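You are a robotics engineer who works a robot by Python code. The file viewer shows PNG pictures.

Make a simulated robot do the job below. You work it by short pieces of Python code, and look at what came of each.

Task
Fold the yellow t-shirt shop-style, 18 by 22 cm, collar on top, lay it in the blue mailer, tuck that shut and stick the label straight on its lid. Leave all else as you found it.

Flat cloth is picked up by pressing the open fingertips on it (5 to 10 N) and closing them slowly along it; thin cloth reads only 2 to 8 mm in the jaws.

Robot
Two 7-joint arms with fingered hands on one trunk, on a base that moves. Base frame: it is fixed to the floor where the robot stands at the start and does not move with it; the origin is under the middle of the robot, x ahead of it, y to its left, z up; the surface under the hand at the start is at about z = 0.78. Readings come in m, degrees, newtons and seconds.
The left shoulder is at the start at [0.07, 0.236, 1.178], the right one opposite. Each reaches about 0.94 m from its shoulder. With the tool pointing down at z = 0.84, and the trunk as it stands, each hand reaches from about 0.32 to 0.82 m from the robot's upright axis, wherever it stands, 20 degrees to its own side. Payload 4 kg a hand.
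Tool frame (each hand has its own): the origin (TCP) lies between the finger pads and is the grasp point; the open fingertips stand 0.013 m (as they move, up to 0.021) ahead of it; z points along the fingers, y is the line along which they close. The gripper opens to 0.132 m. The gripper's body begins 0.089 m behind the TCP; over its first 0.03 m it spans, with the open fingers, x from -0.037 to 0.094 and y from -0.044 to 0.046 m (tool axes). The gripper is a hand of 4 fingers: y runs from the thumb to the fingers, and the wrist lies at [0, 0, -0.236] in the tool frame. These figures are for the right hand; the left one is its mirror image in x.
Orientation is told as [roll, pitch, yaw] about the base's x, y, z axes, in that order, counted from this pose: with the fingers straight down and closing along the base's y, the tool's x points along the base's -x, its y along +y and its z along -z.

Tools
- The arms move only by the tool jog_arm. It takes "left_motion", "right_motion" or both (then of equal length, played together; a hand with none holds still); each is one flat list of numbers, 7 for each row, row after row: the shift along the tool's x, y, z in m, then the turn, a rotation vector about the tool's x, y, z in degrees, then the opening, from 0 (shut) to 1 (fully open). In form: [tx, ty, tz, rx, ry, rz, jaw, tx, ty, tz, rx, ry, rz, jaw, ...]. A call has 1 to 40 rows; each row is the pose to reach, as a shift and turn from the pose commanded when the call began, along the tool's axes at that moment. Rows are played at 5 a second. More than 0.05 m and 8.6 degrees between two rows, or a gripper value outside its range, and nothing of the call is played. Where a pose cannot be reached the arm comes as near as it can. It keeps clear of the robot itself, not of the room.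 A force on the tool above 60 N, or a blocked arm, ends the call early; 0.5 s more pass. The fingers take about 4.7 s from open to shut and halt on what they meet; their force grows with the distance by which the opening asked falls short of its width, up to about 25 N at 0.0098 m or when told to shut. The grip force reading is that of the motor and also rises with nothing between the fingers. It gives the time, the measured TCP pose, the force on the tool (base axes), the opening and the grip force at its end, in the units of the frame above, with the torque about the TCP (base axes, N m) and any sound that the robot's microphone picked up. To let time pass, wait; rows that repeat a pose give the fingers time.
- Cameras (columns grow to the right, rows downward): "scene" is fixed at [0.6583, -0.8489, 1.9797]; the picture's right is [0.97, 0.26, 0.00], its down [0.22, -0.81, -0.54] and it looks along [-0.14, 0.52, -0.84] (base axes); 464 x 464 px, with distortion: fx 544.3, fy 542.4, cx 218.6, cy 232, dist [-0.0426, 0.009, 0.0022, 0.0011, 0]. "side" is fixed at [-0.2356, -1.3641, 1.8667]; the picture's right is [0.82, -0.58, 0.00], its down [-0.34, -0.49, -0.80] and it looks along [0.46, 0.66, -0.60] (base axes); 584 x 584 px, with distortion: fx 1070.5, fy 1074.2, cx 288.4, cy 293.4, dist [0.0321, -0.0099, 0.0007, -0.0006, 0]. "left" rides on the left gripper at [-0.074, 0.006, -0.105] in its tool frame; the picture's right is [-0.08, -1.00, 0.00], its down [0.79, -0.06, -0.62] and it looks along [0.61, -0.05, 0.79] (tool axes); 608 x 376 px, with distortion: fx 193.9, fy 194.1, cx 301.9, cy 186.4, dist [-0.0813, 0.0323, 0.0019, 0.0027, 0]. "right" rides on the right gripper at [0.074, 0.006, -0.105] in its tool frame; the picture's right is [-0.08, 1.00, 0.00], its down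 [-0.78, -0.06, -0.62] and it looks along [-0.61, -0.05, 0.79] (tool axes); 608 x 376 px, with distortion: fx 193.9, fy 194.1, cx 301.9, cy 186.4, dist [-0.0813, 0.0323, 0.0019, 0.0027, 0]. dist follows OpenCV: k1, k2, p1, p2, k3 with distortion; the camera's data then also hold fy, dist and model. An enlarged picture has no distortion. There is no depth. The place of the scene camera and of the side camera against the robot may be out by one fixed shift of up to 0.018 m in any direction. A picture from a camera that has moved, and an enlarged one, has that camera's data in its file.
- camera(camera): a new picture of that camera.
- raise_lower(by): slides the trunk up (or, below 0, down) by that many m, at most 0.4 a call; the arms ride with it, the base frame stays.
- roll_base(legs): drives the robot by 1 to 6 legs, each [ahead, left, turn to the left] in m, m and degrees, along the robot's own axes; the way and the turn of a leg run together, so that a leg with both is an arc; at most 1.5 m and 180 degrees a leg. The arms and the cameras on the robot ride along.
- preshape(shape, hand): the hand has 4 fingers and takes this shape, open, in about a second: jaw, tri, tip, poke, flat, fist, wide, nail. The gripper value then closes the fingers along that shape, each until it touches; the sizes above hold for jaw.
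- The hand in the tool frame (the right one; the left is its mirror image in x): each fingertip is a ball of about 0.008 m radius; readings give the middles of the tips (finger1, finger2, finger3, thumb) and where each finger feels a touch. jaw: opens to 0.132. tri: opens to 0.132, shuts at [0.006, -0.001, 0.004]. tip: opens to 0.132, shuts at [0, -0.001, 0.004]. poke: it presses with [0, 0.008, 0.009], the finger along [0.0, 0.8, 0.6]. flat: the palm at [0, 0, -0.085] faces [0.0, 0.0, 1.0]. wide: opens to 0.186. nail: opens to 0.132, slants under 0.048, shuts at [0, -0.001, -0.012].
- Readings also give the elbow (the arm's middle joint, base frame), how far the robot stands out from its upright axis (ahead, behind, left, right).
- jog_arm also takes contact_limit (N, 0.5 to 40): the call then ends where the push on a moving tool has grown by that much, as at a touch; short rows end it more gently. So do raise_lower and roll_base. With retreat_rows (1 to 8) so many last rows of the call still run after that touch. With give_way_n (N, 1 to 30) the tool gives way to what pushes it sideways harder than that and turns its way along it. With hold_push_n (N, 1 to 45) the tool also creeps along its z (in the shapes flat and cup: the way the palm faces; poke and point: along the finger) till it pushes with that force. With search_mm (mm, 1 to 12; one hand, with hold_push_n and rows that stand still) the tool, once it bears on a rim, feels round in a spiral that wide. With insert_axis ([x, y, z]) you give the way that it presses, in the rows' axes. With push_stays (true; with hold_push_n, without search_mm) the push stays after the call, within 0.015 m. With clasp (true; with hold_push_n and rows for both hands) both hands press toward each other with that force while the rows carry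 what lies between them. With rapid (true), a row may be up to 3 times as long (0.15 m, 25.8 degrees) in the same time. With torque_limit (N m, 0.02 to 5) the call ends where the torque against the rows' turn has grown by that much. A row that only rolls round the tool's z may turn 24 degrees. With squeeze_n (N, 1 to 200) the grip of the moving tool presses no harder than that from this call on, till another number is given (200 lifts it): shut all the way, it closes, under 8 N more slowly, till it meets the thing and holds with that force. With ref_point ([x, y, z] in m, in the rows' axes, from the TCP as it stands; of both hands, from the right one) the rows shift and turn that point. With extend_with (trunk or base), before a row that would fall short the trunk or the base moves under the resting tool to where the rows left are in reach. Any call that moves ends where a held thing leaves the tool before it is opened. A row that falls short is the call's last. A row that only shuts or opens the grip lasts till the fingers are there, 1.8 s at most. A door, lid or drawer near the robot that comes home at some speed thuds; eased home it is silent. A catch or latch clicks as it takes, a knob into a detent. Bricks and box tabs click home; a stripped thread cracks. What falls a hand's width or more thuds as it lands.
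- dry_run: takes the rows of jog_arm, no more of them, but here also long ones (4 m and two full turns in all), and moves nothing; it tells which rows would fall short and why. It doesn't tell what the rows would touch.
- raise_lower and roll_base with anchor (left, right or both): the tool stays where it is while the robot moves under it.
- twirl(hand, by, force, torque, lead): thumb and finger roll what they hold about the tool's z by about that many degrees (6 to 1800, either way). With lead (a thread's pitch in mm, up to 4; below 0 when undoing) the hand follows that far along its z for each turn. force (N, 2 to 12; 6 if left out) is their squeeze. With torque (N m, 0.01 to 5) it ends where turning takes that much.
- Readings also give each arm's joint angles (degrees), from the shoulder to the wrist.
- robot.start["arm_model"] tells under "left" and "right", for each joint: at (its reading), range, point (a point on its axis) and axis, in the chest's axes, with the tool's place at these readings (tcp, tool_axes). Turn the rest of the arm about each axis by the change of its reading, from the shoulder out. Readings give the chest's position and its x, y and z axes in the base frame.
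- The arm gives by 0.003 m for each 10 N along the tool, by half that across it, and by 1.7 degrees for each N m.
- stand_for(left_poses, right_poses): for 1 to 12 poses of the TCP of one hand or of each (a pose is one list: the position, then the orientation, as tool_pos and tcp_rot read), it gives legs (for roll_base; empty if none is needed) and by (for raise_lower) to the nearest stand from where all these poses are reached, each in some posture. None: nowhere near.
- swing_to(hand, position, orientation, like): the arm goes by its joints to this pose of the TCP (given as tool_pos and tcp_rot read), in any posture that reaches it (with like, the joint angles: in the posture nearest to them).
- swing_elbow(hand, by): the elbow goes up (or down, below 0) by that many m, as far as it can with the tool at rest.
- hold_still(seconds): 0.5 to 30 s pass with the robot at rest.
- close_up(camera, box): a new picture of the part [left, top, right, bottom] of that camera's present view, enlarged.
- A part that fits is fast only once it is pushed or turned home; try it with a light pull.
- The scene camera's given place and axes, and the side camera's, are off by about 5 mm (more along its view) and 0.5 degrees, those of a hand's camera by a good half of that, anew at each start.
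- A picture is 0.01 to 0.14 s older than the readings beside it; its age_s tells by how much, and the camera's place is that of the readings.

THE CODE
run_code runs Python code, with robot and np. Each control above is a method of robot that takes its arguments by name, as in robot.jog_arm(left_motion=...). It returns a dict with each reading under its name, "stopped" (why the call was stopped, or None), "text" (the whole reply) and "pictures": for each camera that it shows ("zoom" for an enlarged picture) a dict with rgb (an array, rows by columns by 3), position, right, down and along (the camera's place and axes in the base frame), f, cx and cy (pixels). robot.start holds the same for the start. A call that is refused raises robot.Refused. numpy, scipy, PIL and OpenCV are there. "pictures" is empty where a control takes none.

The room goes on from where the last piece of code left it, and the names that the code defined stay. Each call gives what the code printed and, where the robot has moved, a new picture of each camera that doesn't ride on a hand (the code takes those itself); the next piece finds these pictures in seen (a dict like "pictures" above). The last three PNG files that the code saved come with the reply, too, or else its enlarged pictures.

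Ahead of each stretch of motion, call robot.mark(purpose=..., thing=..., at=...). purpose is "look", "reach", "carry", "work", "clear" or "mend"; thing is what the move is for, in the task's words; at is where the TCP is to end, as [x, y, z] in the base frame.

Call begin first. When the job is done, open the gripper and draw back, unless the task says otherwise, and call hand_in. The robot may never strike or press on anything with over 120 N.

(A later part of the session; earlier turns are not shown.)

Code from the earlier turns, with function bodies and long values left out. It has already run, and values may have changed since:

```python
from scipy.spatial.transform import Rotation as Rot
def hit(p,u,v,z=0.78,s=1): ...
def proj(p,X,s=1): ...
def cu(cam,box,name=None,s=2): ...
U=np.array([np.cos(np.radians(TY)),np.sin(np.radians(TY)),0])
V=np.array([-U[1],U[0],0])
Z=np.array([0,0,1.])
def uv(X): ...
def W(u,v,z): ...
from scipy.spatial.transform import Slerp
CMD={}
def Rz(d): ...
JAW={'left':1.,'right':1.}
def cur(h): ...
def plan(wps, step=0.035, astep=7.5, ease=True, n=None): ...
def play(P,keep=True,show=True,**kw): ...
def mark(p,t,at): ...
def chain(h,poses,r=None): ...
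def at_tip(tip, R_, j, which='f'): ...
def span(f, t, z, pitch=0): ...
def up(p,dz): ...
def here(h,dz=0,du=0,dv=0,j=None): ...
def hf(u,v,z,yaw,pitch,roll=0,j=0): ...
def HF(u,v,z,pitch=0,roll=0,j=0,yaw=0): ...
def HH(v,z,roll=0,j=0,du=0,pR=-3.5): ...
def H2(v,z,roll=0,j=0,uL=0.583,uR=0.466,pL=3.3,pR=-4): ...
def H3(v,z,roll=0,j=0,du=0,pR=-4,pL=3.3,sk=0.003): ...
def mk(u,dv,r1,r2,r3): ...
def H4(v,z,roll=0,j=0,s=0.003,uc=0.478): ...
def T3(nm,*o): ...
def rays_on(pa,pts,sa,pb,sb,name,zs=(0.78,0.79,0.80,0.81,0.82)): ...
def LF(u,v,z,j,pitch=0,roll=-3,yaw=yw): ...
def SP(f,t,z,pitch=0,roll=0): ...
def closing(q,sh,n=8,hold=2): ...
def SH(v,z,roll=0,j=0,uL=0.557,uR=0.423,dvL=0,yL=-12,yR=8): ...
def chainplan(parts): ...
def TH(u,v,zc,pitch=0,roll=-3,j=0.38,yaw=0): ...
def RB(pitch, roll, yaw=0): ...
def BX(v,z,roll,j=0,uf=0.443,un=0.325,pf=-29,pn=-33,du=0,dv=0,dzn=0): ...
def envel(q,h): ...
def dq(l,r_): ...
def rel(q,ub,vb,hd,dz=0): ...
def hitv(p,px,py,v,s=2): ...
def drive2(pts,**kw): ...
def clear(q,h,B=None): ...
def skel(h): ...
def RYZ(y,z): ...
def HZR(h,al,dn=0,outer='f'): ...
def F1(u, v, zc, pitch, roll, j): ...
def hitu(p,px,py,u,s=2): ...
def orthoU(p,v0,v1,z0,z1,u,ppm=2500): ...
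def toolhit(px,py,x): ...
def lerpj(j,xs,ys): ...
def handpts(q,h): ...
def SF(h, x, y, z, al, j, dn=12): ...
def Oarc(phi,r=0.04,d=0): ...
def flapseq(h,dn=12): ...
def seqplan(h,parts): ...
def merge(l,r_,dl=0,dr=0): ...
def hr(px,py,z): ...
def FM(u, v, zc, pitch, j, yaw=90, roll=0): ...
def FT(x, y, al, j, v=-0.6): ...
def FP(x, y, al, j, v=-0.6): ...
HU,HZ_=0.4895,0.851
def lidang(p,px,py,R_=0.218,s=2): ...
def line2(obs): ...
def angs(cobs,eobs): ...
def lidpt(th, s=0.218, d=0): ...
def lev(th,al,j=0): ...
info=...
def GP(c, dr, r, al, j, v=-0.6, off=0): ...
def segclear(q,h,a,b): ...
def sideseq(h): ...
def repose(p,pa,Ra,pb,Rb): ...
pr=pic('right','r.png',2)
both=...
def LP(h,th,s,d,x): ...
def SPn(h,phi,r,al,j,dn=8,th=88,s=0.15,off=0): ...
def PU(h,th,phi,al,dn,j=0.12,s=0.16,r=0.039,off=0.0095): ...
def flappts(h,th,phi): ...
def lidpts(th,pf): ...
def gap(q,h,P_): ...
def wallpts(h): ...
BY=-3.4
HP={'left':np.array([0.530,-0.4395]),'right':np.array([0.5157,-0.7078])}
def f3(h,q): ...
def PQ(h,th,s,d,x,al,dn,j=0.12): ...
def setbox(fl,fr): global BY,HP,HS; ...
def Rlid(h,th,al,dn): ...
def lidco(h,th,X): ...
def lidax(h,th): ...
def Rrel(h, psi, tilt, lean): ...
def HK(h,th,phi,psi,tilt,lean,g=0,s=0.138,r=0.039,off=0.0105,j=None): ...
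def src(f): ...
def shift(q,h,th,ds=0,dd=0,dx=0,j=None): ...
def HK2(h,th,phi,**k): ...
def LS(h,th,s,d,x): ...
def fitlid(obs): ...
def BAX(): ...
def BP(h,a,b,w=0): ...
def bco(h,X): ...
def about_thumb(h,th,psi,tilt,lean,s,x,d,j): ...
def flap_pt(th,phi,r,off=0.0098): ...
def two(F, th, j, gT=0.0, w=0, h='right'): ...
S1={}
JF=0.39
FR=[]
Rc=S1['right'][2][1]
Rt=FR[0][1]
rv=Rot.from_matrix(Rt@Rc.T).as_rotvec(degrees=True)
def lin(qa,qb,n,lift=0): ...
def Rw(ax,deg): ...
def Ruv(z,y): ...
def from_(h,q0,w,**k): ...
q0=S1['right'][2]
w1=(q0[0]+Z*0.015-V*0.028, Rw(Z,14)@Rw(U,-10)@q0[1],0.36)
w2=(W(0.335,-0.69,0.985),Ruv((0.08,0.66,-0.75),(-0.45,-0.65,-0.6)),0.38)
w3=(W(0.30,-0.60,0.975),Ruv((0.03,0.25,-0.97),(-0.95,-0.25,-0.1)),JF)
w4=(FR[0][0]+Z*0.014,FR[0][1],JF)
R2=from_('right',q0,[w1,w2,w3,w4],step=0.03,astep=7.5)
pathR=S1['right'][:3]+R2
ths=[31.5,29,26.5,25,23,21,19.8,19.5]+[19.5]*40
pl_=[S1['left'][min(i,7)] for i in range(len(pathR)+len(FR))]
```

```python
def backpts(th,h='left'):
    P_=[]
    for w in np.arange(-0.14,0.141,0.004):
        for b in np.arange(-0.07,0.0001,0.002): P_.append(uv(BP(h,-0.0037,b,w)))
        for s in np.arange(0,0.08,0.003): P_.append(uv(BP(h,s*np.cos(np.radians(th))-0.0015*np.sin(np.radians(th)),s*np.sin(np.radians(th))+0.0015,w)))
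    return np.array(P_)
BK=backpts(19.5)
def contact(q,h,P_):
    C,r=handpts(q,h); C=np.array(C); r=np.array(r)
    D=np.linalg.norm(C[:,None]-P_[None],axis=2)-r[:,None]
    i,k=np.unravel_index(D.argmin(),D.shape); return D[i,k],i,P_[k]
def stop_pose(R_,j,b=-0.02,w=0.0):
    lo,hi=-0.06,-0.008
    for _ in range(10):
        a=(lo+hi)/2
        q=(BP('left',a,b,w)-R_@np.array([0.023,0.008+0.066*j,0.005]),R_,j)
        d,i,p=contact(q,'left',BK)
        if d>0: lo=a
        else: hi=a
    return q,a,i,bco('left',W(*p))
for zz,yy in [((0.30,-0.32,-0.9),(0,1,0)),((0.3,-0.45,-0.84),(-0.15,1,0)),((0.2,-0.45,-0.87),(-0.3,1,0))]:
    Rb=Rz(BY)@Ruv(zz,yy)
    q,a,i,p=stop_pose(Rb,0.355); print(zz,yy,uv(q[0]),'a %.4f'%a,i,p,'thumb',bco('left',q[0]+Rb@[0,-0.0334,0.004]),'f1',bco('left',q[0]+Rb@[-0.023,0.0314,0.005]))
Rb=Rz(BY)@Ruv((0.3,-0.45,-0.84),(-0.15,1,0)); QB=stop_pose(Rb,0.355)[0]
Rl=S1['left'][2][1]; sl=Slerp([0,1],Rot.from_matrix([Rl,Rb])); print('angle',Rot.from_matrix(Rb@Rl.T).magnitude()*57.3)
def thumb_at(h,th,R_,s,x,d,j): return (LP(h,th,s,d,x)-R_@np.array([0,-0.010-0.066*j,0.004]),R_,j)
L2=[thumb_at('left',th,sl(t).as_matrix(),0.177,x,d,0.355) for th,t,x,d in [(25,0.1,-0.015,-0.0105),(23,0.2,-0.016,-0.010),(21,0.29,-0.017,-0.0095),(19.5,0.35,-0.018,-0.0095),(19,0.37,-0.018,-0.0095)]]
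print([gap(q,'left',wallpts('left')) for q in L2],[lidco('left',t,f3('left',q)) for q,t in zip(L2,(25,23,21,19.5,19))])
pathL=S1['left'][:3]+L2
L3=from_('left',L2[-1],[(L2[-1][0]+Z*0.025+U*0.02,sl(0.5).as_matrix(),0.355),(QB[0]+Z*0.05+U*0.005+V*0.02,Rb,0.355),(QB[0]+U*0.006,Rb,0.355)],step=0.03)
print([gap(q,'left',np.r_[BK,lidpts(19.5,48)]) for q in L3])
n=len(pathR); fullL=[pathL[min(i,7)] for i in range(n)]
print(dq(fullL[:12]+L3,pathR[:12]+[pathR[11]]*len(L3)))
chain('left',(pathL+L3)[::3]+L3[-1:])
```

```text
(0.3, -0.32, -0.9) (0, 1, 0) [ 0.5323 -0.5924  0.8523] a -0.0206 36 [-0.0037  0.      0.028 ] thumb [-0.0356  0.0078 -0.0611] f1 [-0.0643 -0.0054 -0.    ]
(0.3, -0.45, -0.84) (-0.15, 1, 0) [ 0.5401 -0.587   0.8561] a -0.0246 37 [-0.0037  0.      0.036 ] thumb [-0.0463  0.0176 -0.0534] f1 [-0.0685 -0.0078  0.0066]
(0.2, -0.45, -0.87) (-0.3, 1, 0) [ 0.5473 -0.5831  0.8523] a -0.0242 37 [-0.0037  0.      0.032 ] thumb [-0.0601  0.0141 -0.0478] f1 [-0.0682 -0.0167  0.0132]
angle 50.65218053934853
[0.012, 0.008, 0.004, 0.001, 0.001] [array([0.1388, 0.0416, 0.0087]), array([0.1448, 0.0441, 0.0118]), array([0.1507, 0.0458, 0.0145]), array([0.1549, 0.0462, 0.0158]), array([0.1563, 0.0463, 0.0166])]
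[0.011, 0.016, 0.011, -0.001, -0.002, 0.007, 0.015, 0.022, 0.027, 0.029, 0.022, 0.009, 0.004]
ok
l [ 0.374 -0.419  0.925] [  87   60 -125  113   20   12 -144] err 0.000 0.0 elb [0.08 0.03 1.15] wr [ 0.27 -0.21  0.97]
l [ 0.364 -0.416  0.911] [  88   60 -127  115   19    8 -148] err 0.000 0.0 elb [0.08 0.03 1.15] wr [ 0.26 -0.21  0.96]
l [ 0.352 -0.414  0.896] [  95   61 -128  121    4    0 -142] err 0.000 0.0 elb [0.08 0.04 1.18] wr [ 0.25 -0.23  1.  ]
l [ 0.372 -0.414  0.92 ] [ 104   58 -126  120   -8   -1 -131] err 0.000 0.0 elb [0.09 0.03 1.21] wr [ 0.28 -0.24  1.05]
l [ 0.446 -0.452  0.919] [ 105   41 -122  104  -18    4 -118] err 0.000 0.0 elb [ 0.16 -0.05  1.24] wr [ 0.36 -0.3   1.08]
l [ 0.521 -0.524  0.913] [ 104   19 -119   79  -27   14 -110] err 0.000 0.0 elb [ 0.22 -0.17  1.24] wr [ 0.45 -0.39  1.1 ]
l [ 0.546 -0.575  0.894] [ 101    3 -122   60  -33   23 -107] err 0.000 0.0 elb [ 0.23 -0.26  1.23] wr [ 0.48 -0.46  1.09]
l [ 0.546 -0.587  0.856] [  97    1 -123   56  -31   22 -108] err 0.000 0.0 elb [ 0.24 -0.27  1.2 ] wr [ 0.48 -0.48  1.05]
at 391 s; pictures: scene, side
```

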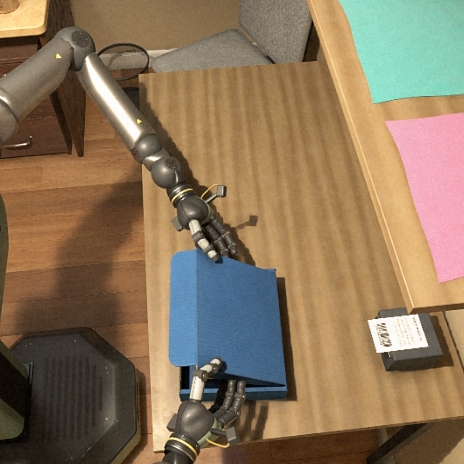

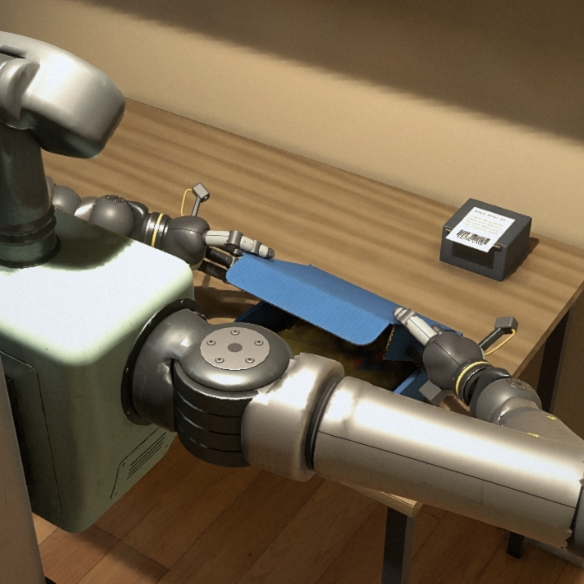

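```python
bu,bv=BAX()
L2=[thumb_at('left',th,Rw(bu,be)@Rl,0.177,x,d,0.355) for th,be,x,d in [(25,7,-0.015,-0.0105),(23,14,-0.016,-0.010),(21,21,-0.017,-0.0095),(19.3,26,-0.018,-0.0095),(18.5,28,-0.018,-0.0095)]]
g_=[gap(q,'left',wallpts('left')) for q in L2]
print(g_,[lidco('left',t,f3('left',q)) for q,t in zip(L2,(25,23,21,19.3,18.5))])
pathL=S1['left'][:3]+L2
fullL=[pathL[min(i,7)] for i in range(len(pathR))]
Rb=Rz(BY)@Ruv((0.30,-0.32,-0.9),(0,1,0)); QB=stop_pose(Rb,0.355,w=-0.015)[0]
sl=Slerp([0,1],Rot.from_matrix([L2[-1][1],Rb]))
L3=from_('left',L2[-1],[(L2[-1][0]+Z*0.04+U*0.015,sl(0.2).as_matrix(),0.355),(QB[0]+Z*0.055+U*0.0+V*0.02,Rb,0.355),(QB[0]+U*0.006,Rb,0.355)],step=0.03)
print([gap(q,'left',np.r_[BK,lidpts(19.5,48)]) for q in L3])
r1=dq(fullL,pathR); r2=dq(pathL+L3,(pathR+FR)[:len(pathL+L3)]); print(r1,r2)
if r1=='ok' and min(g_)>=0.008:
    mark('work','lid of the blue mailer',pathL[-1][0])
    play({'left':fullL[:8],'right':pathR[:8]},show=False)
    mark('reach','front flap of the blue mailer',pathR[-1][0])
    play({'right':pathR[8:]})
    info('left');info('right')
    p1=cu('scene',[140,230,320,430],'a.png',3)
    p2=cu('side',[200,200,520,450],'b.png',2)
    both()
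```

```text
[0.015, 0.015, 0.015, 0.016, 0.017] [array([0.136 , 0.0377, 0.0121]), array([0.1392, 0.0362, 0.0183]), array([0.1425, 0.0337, 0.024 ]), array([0.145 , 0.0311, 0.0275]), array([0.1461, 0.03  , 0.0291])]
[0.011, 0.023, 0.025, 0.02, 0.016, 0.02, 0.025, 0.029, 0.032, 0.032, 0.029, 0.017, 0.008, 0.004]
ok ok
t 397.9 stopped: None
  left uvz [ 0.3578 -0.4084  0.9024] rpyT [-42.1 -45.3  -6. ] F [-0.1 -2.6  2.8] w 0.0467 g 0.0 elb [0.08 0.04 1.19] q [  99   61 -124  124   -6   -7 -155]
  right uvz [ 0.2856 -0.5497  0.939 ] rpyT [-4.6  0.1 85.8] F [0.1 0.1 0.5] w 0.0508 g 0.0 elb [ 0.19 -0.81  1.34] q [ 120   20 -112  116  -69   16    8]
['left_wrist_torque: [0.3, 0.21, 0.28]', 'left_fingertips: [[-0.0233, 0.0308, 0.0044], [0.0005, 0.0317, 0.0052], [0.0234, 0.0311, 0.0048], [0.0001, -0.0332, 0.0033]]', 'left_touch: [-, -, -, [0.0077, -0.0304, 0.006]]']
['right_wrist_torque: [-0.02, 0.04, 0.02]', 'right_fingertips: [[0.0231, 0.033, 0.0049], [-0.0002, 0.0325, 0.0049], [-0.023, 0.0324, 0.0047], [0.0001, -0.0348, 0.0029]]']
at 398 s; pictures: scene, side, a.png, b.png, h.png
```

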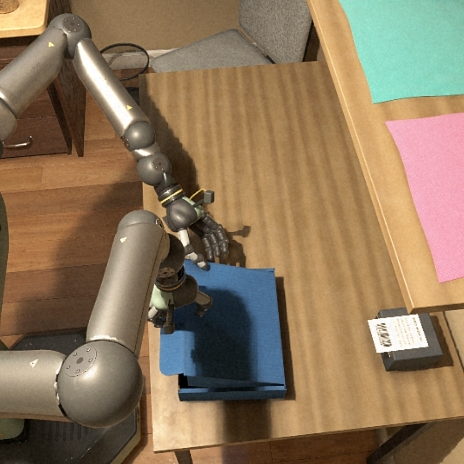

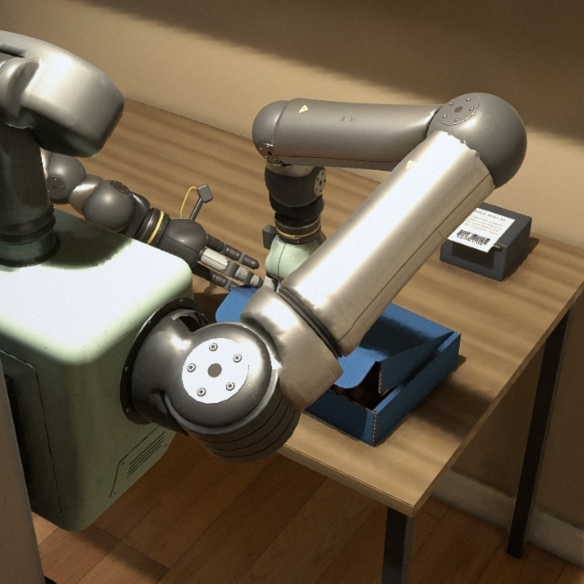

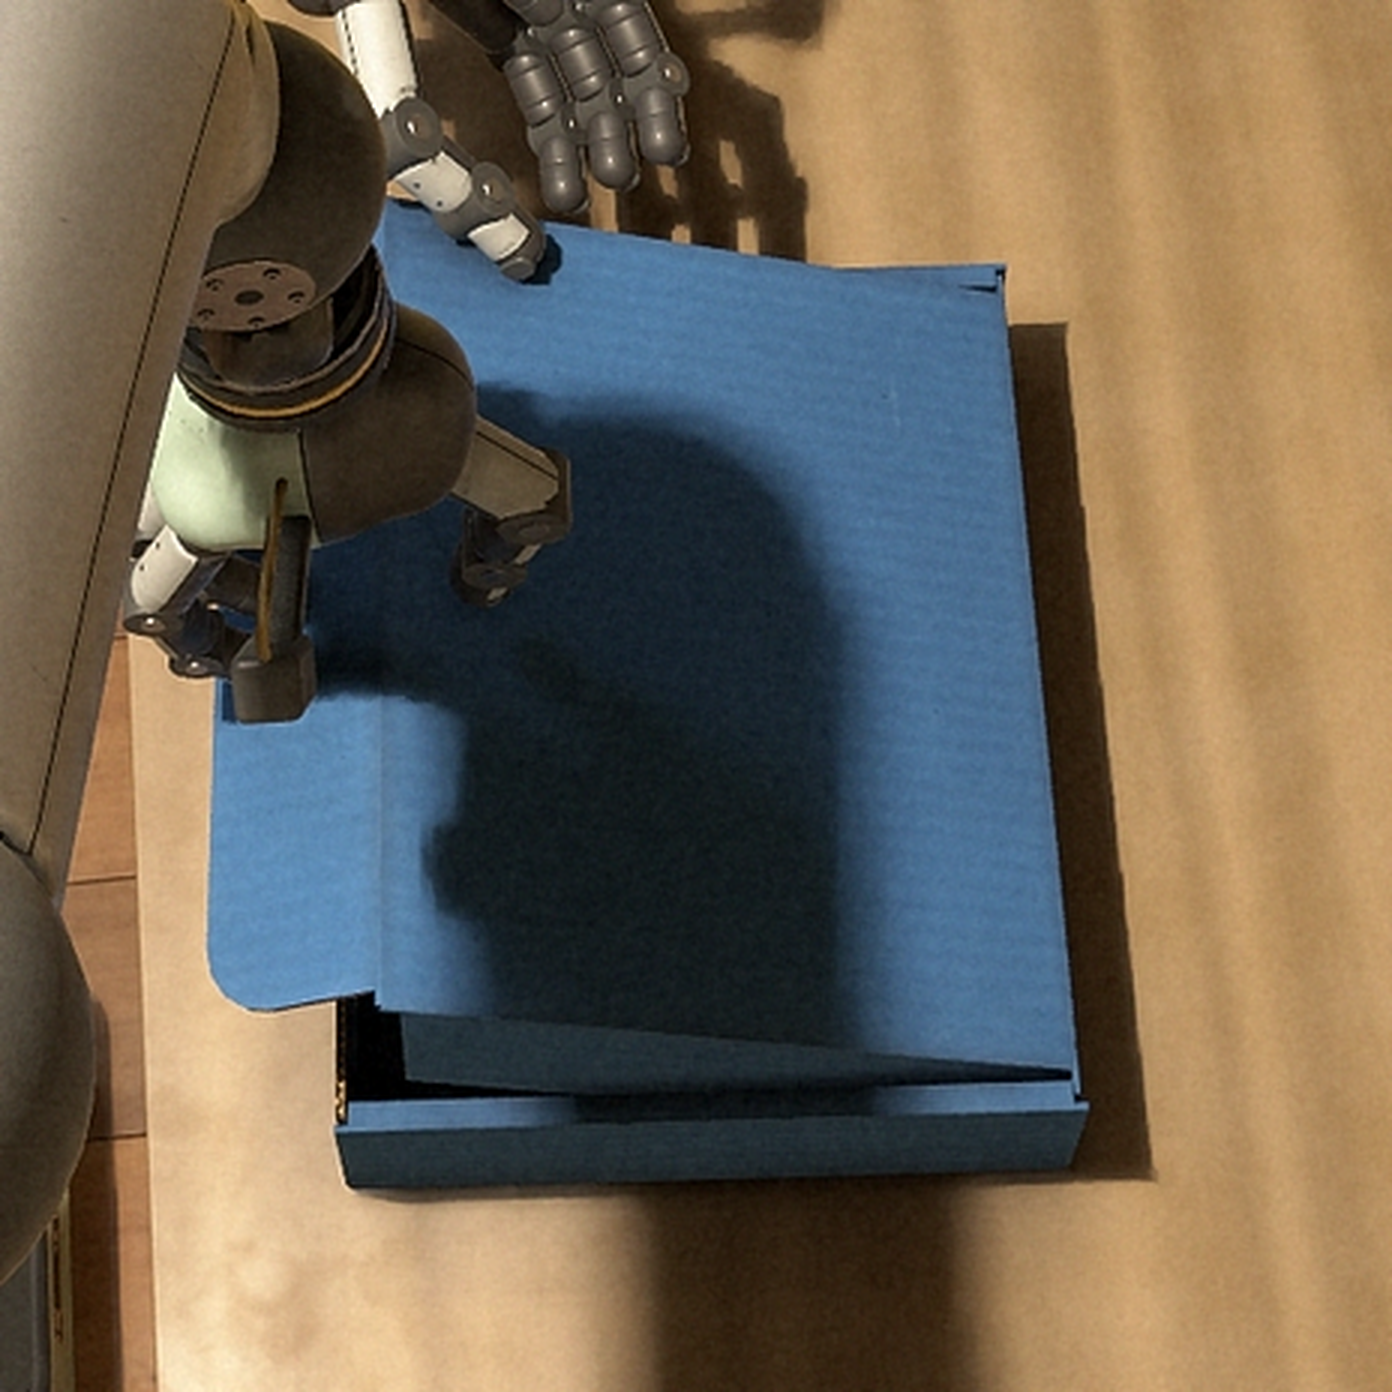

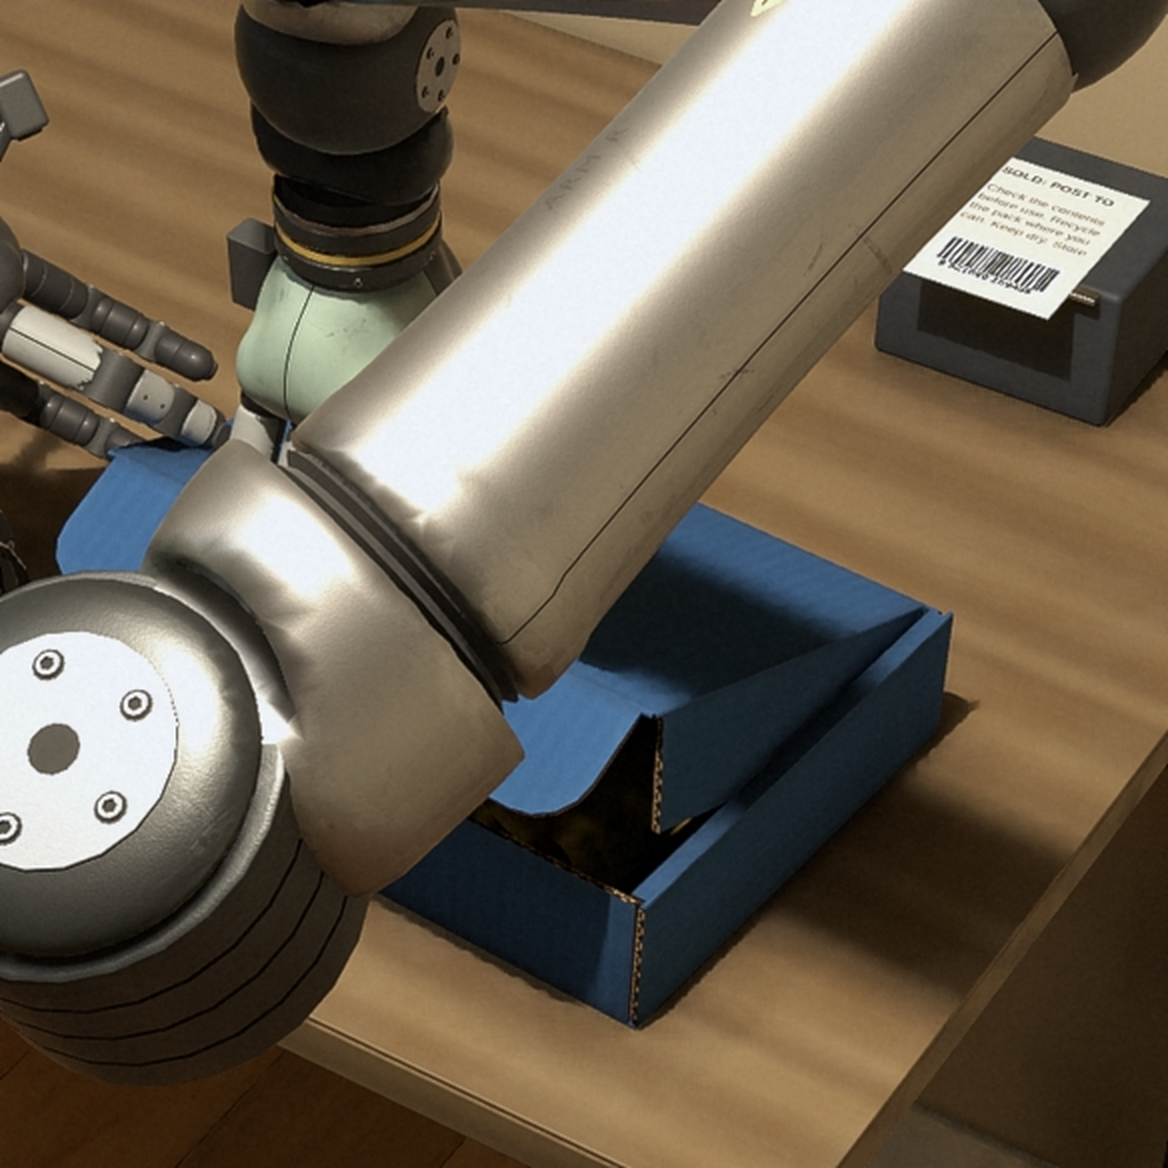

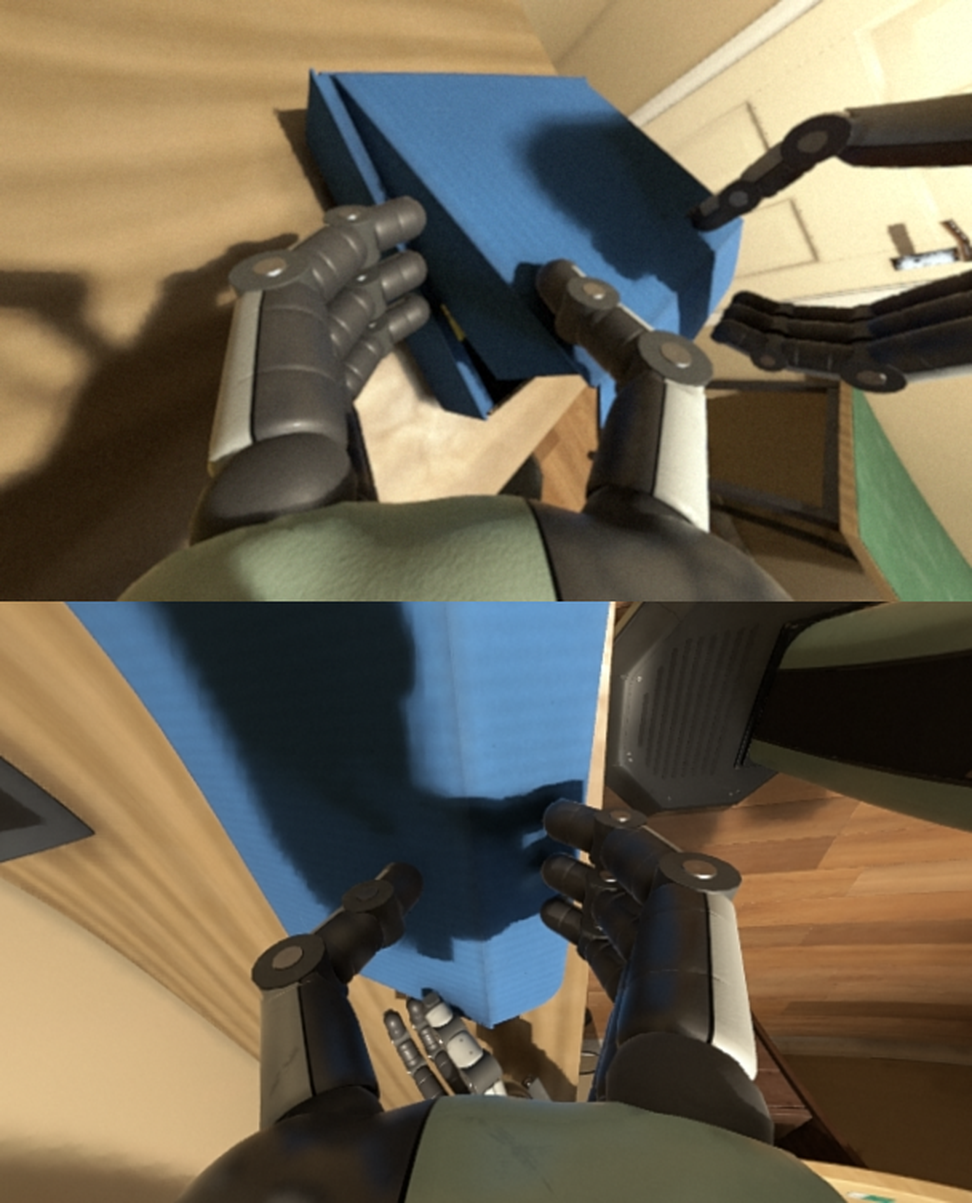

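```python
fr=uv(hit(p1,336,1128,0.849,3)); bl=uv(hit(p1,1006,265,0.849,3)); br=uv(hit(p1,1088,1103,0.849,3))
print(fr,bl,br, np.degrees(np.arctan2(br[1]-fr[1],br[0]-fr[0])), np.degrees(np.arctan2(-(bl[0]-br[0]),bl[1]-br[1])))
fl=fr+(bl-br); setbox(fl,fr); print(BY,HS,HP)
print(fitlid([(p1,3,'c','right',379,1007),(p1,3,'f','right',407,1077)]))
print(fitlid([(p2,2,'c','left',110,450),(p2,2,'c','right',661,716),(p2,2,'f','right',655,832)]))
# side-camera offset from the fixed corner
print('side corner pred',proj(p2,W(*fr),2),'obs (640,903)', proj(p2,W(*br),2),'obs (953,614)')
h='left'; q=(*cur(h),JAW[h]); 
for th in (18,19,20): print(th,lidco(h,th,q[0]+q[1]@np.array([0,-0.0332,0.0033])))
# overlay of the model on the right hand camera
from PIL import Image,ImageDraw
def ovl(p,curves,name,s=2):
    im=Image.fromarray(p['rgb']).resize((int(p['rgb'].shape[1]*s),int(p['rgb'].shape[0]*s)),Image.LANCZOS); d=ImageDraw.Draw(im)
    for c,col in curves:
        P_=[tuple(np.array(proj(p,X,s)).ravel()[:2]) for X in c]
        for a in P_: d.ellipse([a[0]-2,a[1]-2,a[0]+2,a[1]+2],fill=col)
    im.save(name)
def model_curves(h,th,ph):
    ws=np.linspace(-0.13,0.13,27)
    return [([BP(h,*flap_pt(th,ph,0,0),w) for w in ws],'red'),([BP(h,*flap_pt(th,ph,0.057,0),w) for w in ws[2:-2]],'yellow'),([BP(h,0.2203,-0.002,w) for w in ws],'lime'),([BP(h,0,0,w) for w in ws],'white')]
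ovl(pr,model_curves('right',19,48),'o.png',2)
```

```text
[ 0.2645 -0.6856  0.849 ] [ 0.5091 -0.4177  0.849 ] [ 0.4883 -0.7015  0.849 ] -4.057496820162825 -4.187016811702517
-4.187016811702517 {'left': array([ 0.5042, -0.4292]), 'right': array([ 0.4851, -0.6895])}
-4.187016811702517 {'left': array([ 0.5042, -0.4292]), 'right': array([ 0.4851, -0.6895])} {'left': array([ 0.5042, -0.4302]), 'right': array([ 0.4861, -0.6955])}
(array([20.4427, 90.    , 86.049 , 48.    ]), array([-1.2, -1.3, -1.2,  0. ,  0. , -0. ,  0. ]))
(array([20.2019, 90.    , 87.0265, 48.    ]), array([-0.3,  0.7, -4.7, -0.6,  0.7, -1.6,  0. , -0. ,  0. ]))
side corner pred [[643.3155 906.4899]] obs (640,903) [[948.6828 611.3743]] obs (953,614)
18 [ 0.1748 -0.0119 -0.0154]
19 [ 0.1749 -0.0089 -0.0154]
20 [ 0.1751 -0.0058 -0.0154]
at 398 s; pictures: o.png
```

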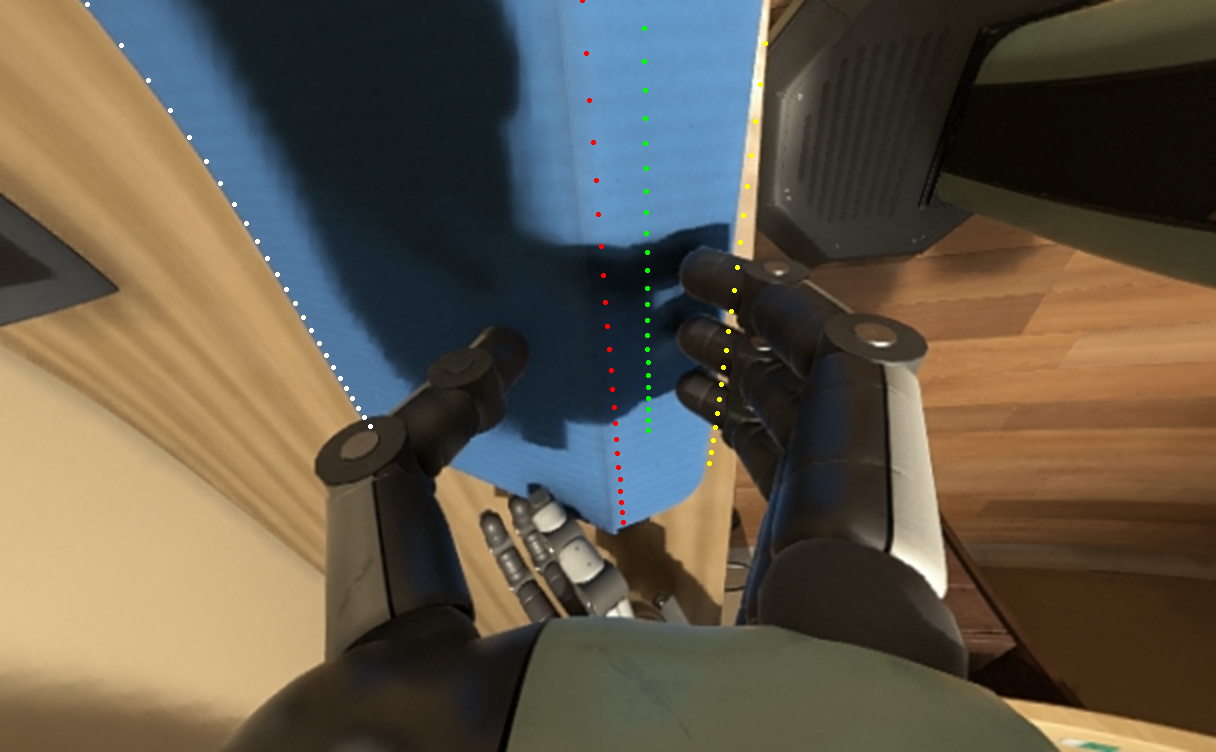

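```python
DU=0.003
def FRq(th,ph,r,j=JF,gT=0):
    q=two(flap_pt(th,ph,r),th,j,gT=gT); return (q[0]+BAX()[0]*DU,q[1],q[2])
q0=FRq(19.8,40,0.04)
Rb=Rz(BY)@Ruv((0.30,-0.32,-0.9),(0,1,0)); BK=backpts(19.5); QB=stop_pose(Rb,0.355,w=-0.018)[0]
qL=here('left'); sl=Slerp([0,1],Rot.from_matrix([qL[1],Rb]))
L3=plan({'left':[(qL[0]+Z*0.04+U*0.015,sl(0.2).as_matrix(),0.355),(QB[0]+Z*0.055+U*0.0+V*0.02,Rb,0.355),(QB[0]+U*0.009+Z*0.008,Rb,0.355),QB]},step=0.03)['left']
print([gap(q,'left',np.r_[BK,lidpts(19.8,48)]) for q in L3])
Rr=lin(here('right'),q0,2)
P={'left':[qL,qL]+L3,'right':Rr+[q0]*len(L3)}
r_=dq(P['left'],P['right']); print(r_,len(L3))
if r_=='ok':
    mark('reach','back wall of the blue mailer',QB[0])
    play(P)
    info('left');info('right')
    p1=cu('scene',[140,230,340,430],'a.png',3)
    both()
```

```text
[0.011, 0.022, 0.024, 0.019, 0.016, 0.02, 0.025, 0.029, 0.031, 0.031, 0.028, 0.016, 0.01, -0.002]
ok 14
t 402.2 stopped: None
  left uvz [ 0.5291 -0.6089  0.8517] rpyT [-18.8 -18.6  -4.3] F [ 0.3 -1.5  0.2] w 0.047 g 0.0 elb [ 0.23 -0.31  1.21] q [  98   -5 -119   54  -43   16 -117]
  right uvz [ 0.2872 -0.5485  0.9274] rpyT [-2.8  0.1 85.8] F [0.  0.  0.2] w 0.0508 g 0.0 elb [ 0.19 -0.81  1.33] q [ 118   19 -112  114  -68   17    7]
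['left_wrist_torque: [0.2, 0.14, 0.06]', 'left_fingertips: [[-0.0233, 0.0308, 0.0044], [0.0005, 0.0317, 0.0052], [0.0234, 0.0311, 0.0048], [0.0001, -0.0332, 0.0033]]']
['right_wrist_torque: [-0.01, 0.01, 0.01]', 'right_fingertips: [[0.0231, 0.033, 0.0049], [-0.0002, 0.0325, 0.0049], [-0.023, 0.0324, 0.0047], [0.0001, -0.0348, 0.0029]]']
at 402 s; pictures: scene, side, a.png, h.png
```

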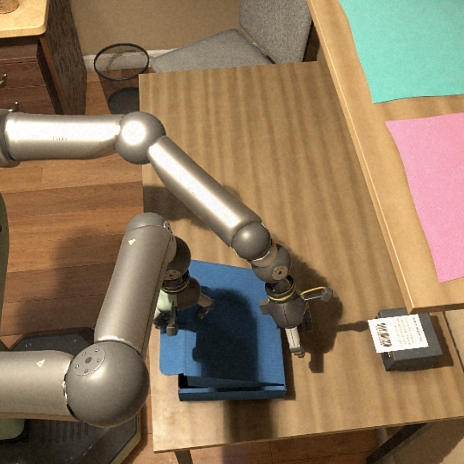

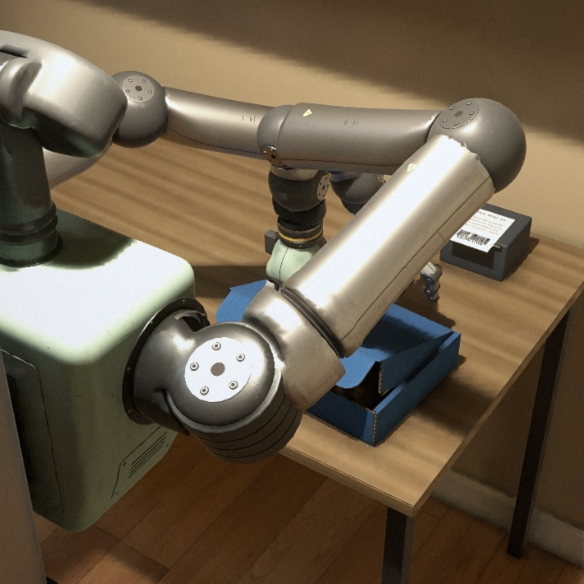

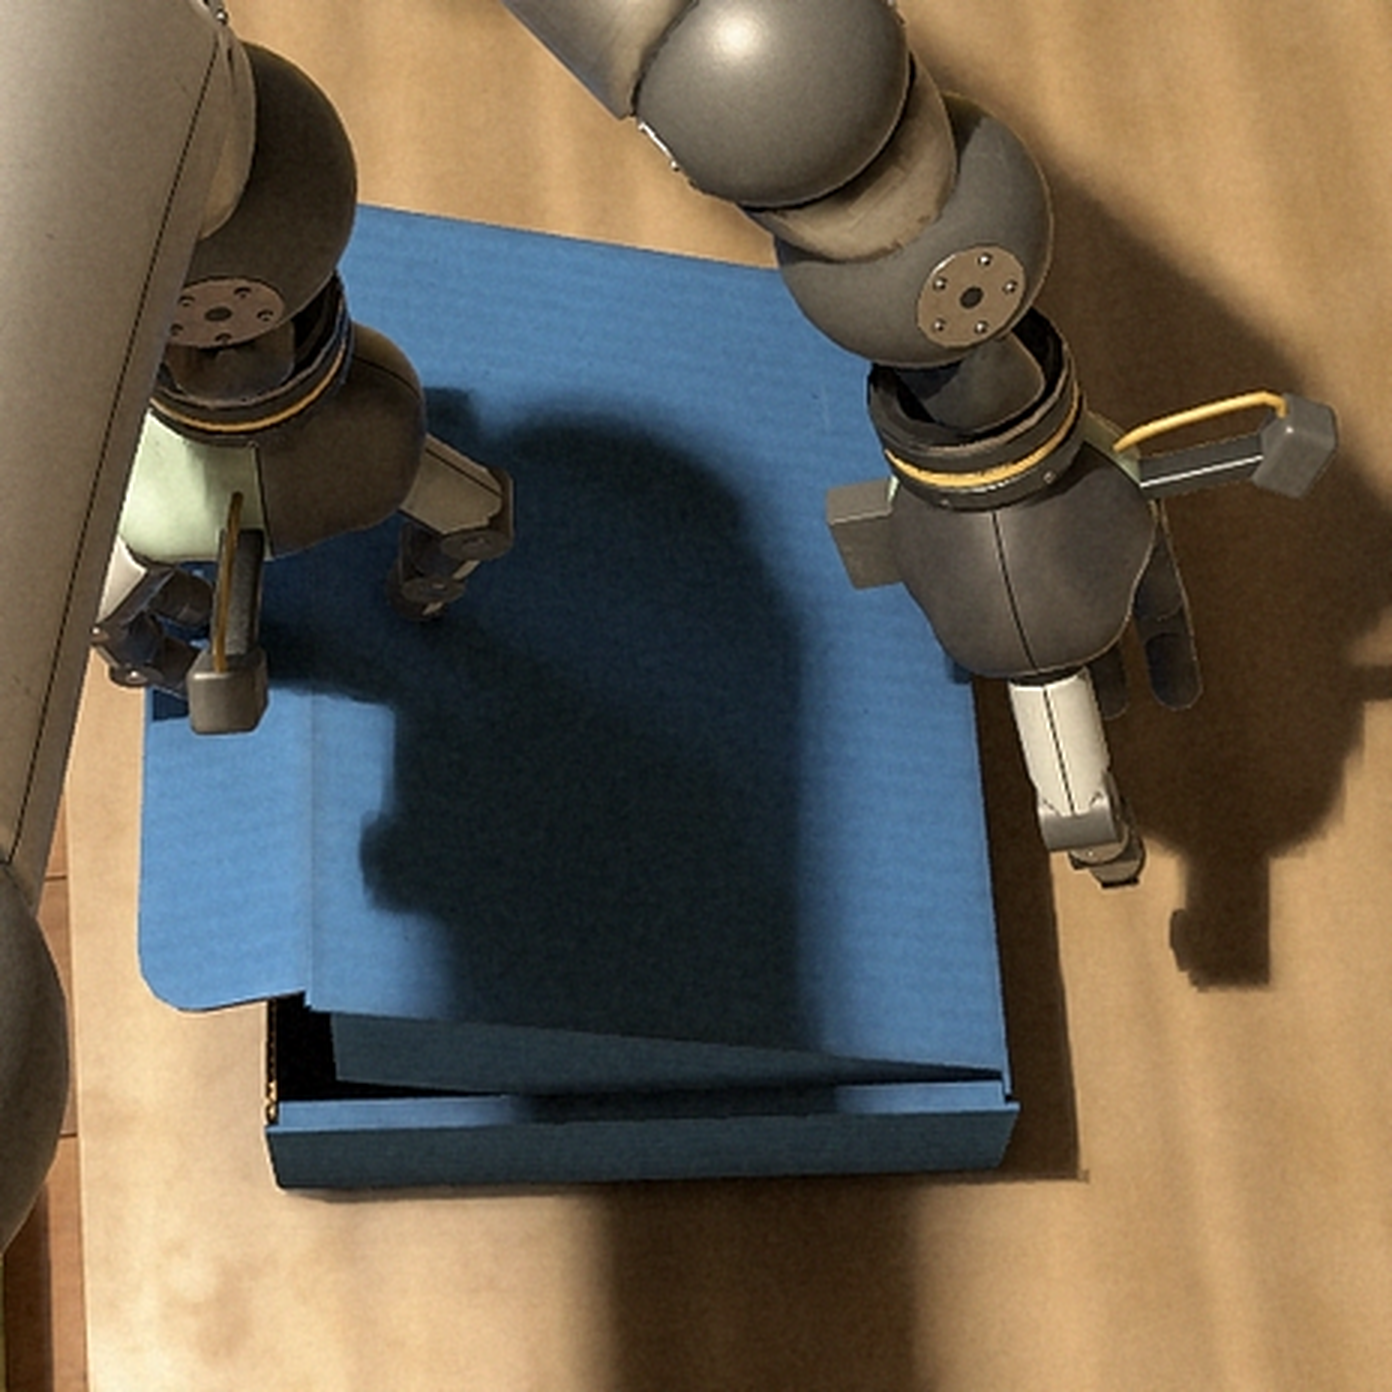

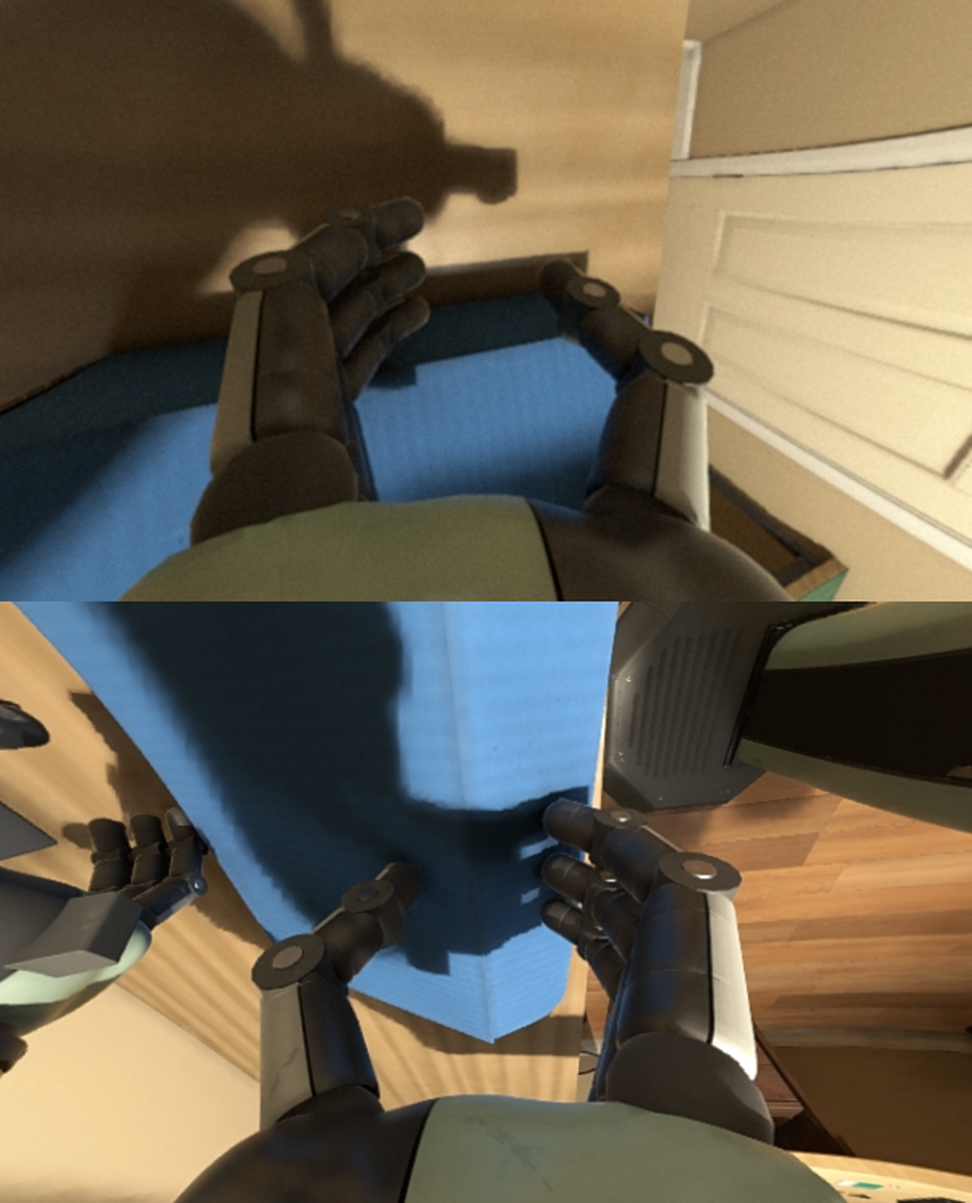

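```python
FR=[FRq(th,ph,r) for th,ph,r in [(19.6,48,0.04),(19.5,57,0.04),(19.4,67,0.04),(19.2,77,0.04),(19,87,0.04),(18.7,96,0.04),(18.4,103,0.04),(18.2,107,0.04)]]
qL=here('left'); qL2=(qL[0]-BAX()[0]*0.002,qL[1],qL[2])
P={'left':[qL2]*len(FR),'right':FR}
r_=dq(P['left'],P['right']); print(r_)
if r_=='ok':
    mark('work','front flap of the blue mailer',FR[-1][0])
    play(P)
    info('left');info('right')
    p1=cu('scene',[150,290,300,420],'a.png',3)
    p2=cu('side',[280,300,480,460],'b.png',2)
    both()
```

```text
ok
t 404.3 stopped: None
  left uvz [ 0.5289 -0.6077  0.8528] rpyT [-18.7 -18.8  -4.6] F [ 4.2 -1.4  1.4] w 0.0467 g 0.0 elb [ 0.23 -0.31  1.21] q [  98   -5 -119   54  -42   16 -117]
  right uvz [ 0.3059 -0.55    0.8997] rpyT [-27.    0.2  85.9] F [-5.7  0.3  3.8] w 0.0521 g 0.0 elb [ 0.2  -0.78  1.33] q [ 118   13 -117  126  -69  -14   24]
['left_wrist_torque: [0.25, 0.07, -0.15]', 'left_fingertips: [[-0.0233, 0.0308, 0.0044], [0.0005, 0.0317, 0.0052], [0.0236, 0.0319, 0.0068], [0.0001, -0.0332, 0.0033]]', 'left_touch: [-, -, [0.0299, 0.0462, -0.0153], -]']
['right_wrist_torque: [-0.12, 0.39, 0.05]', 'right_fingertips: [[0.0233, 0.0356, 0.005], [0.0003, 0.0346, 0.0053], [-0.0226, 0.0351, 0.0062], [0.0001, -0.0348, 0.0029]]', 'right_touch: [[0.0236, 0.0291, 0.0105], [-0.0004, 0.0297, 0.0098], [-0.0229, 0.0307, 0.0101], -]']
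at 404 s; pictures: scene, side, a.png, b.png, h.png
```

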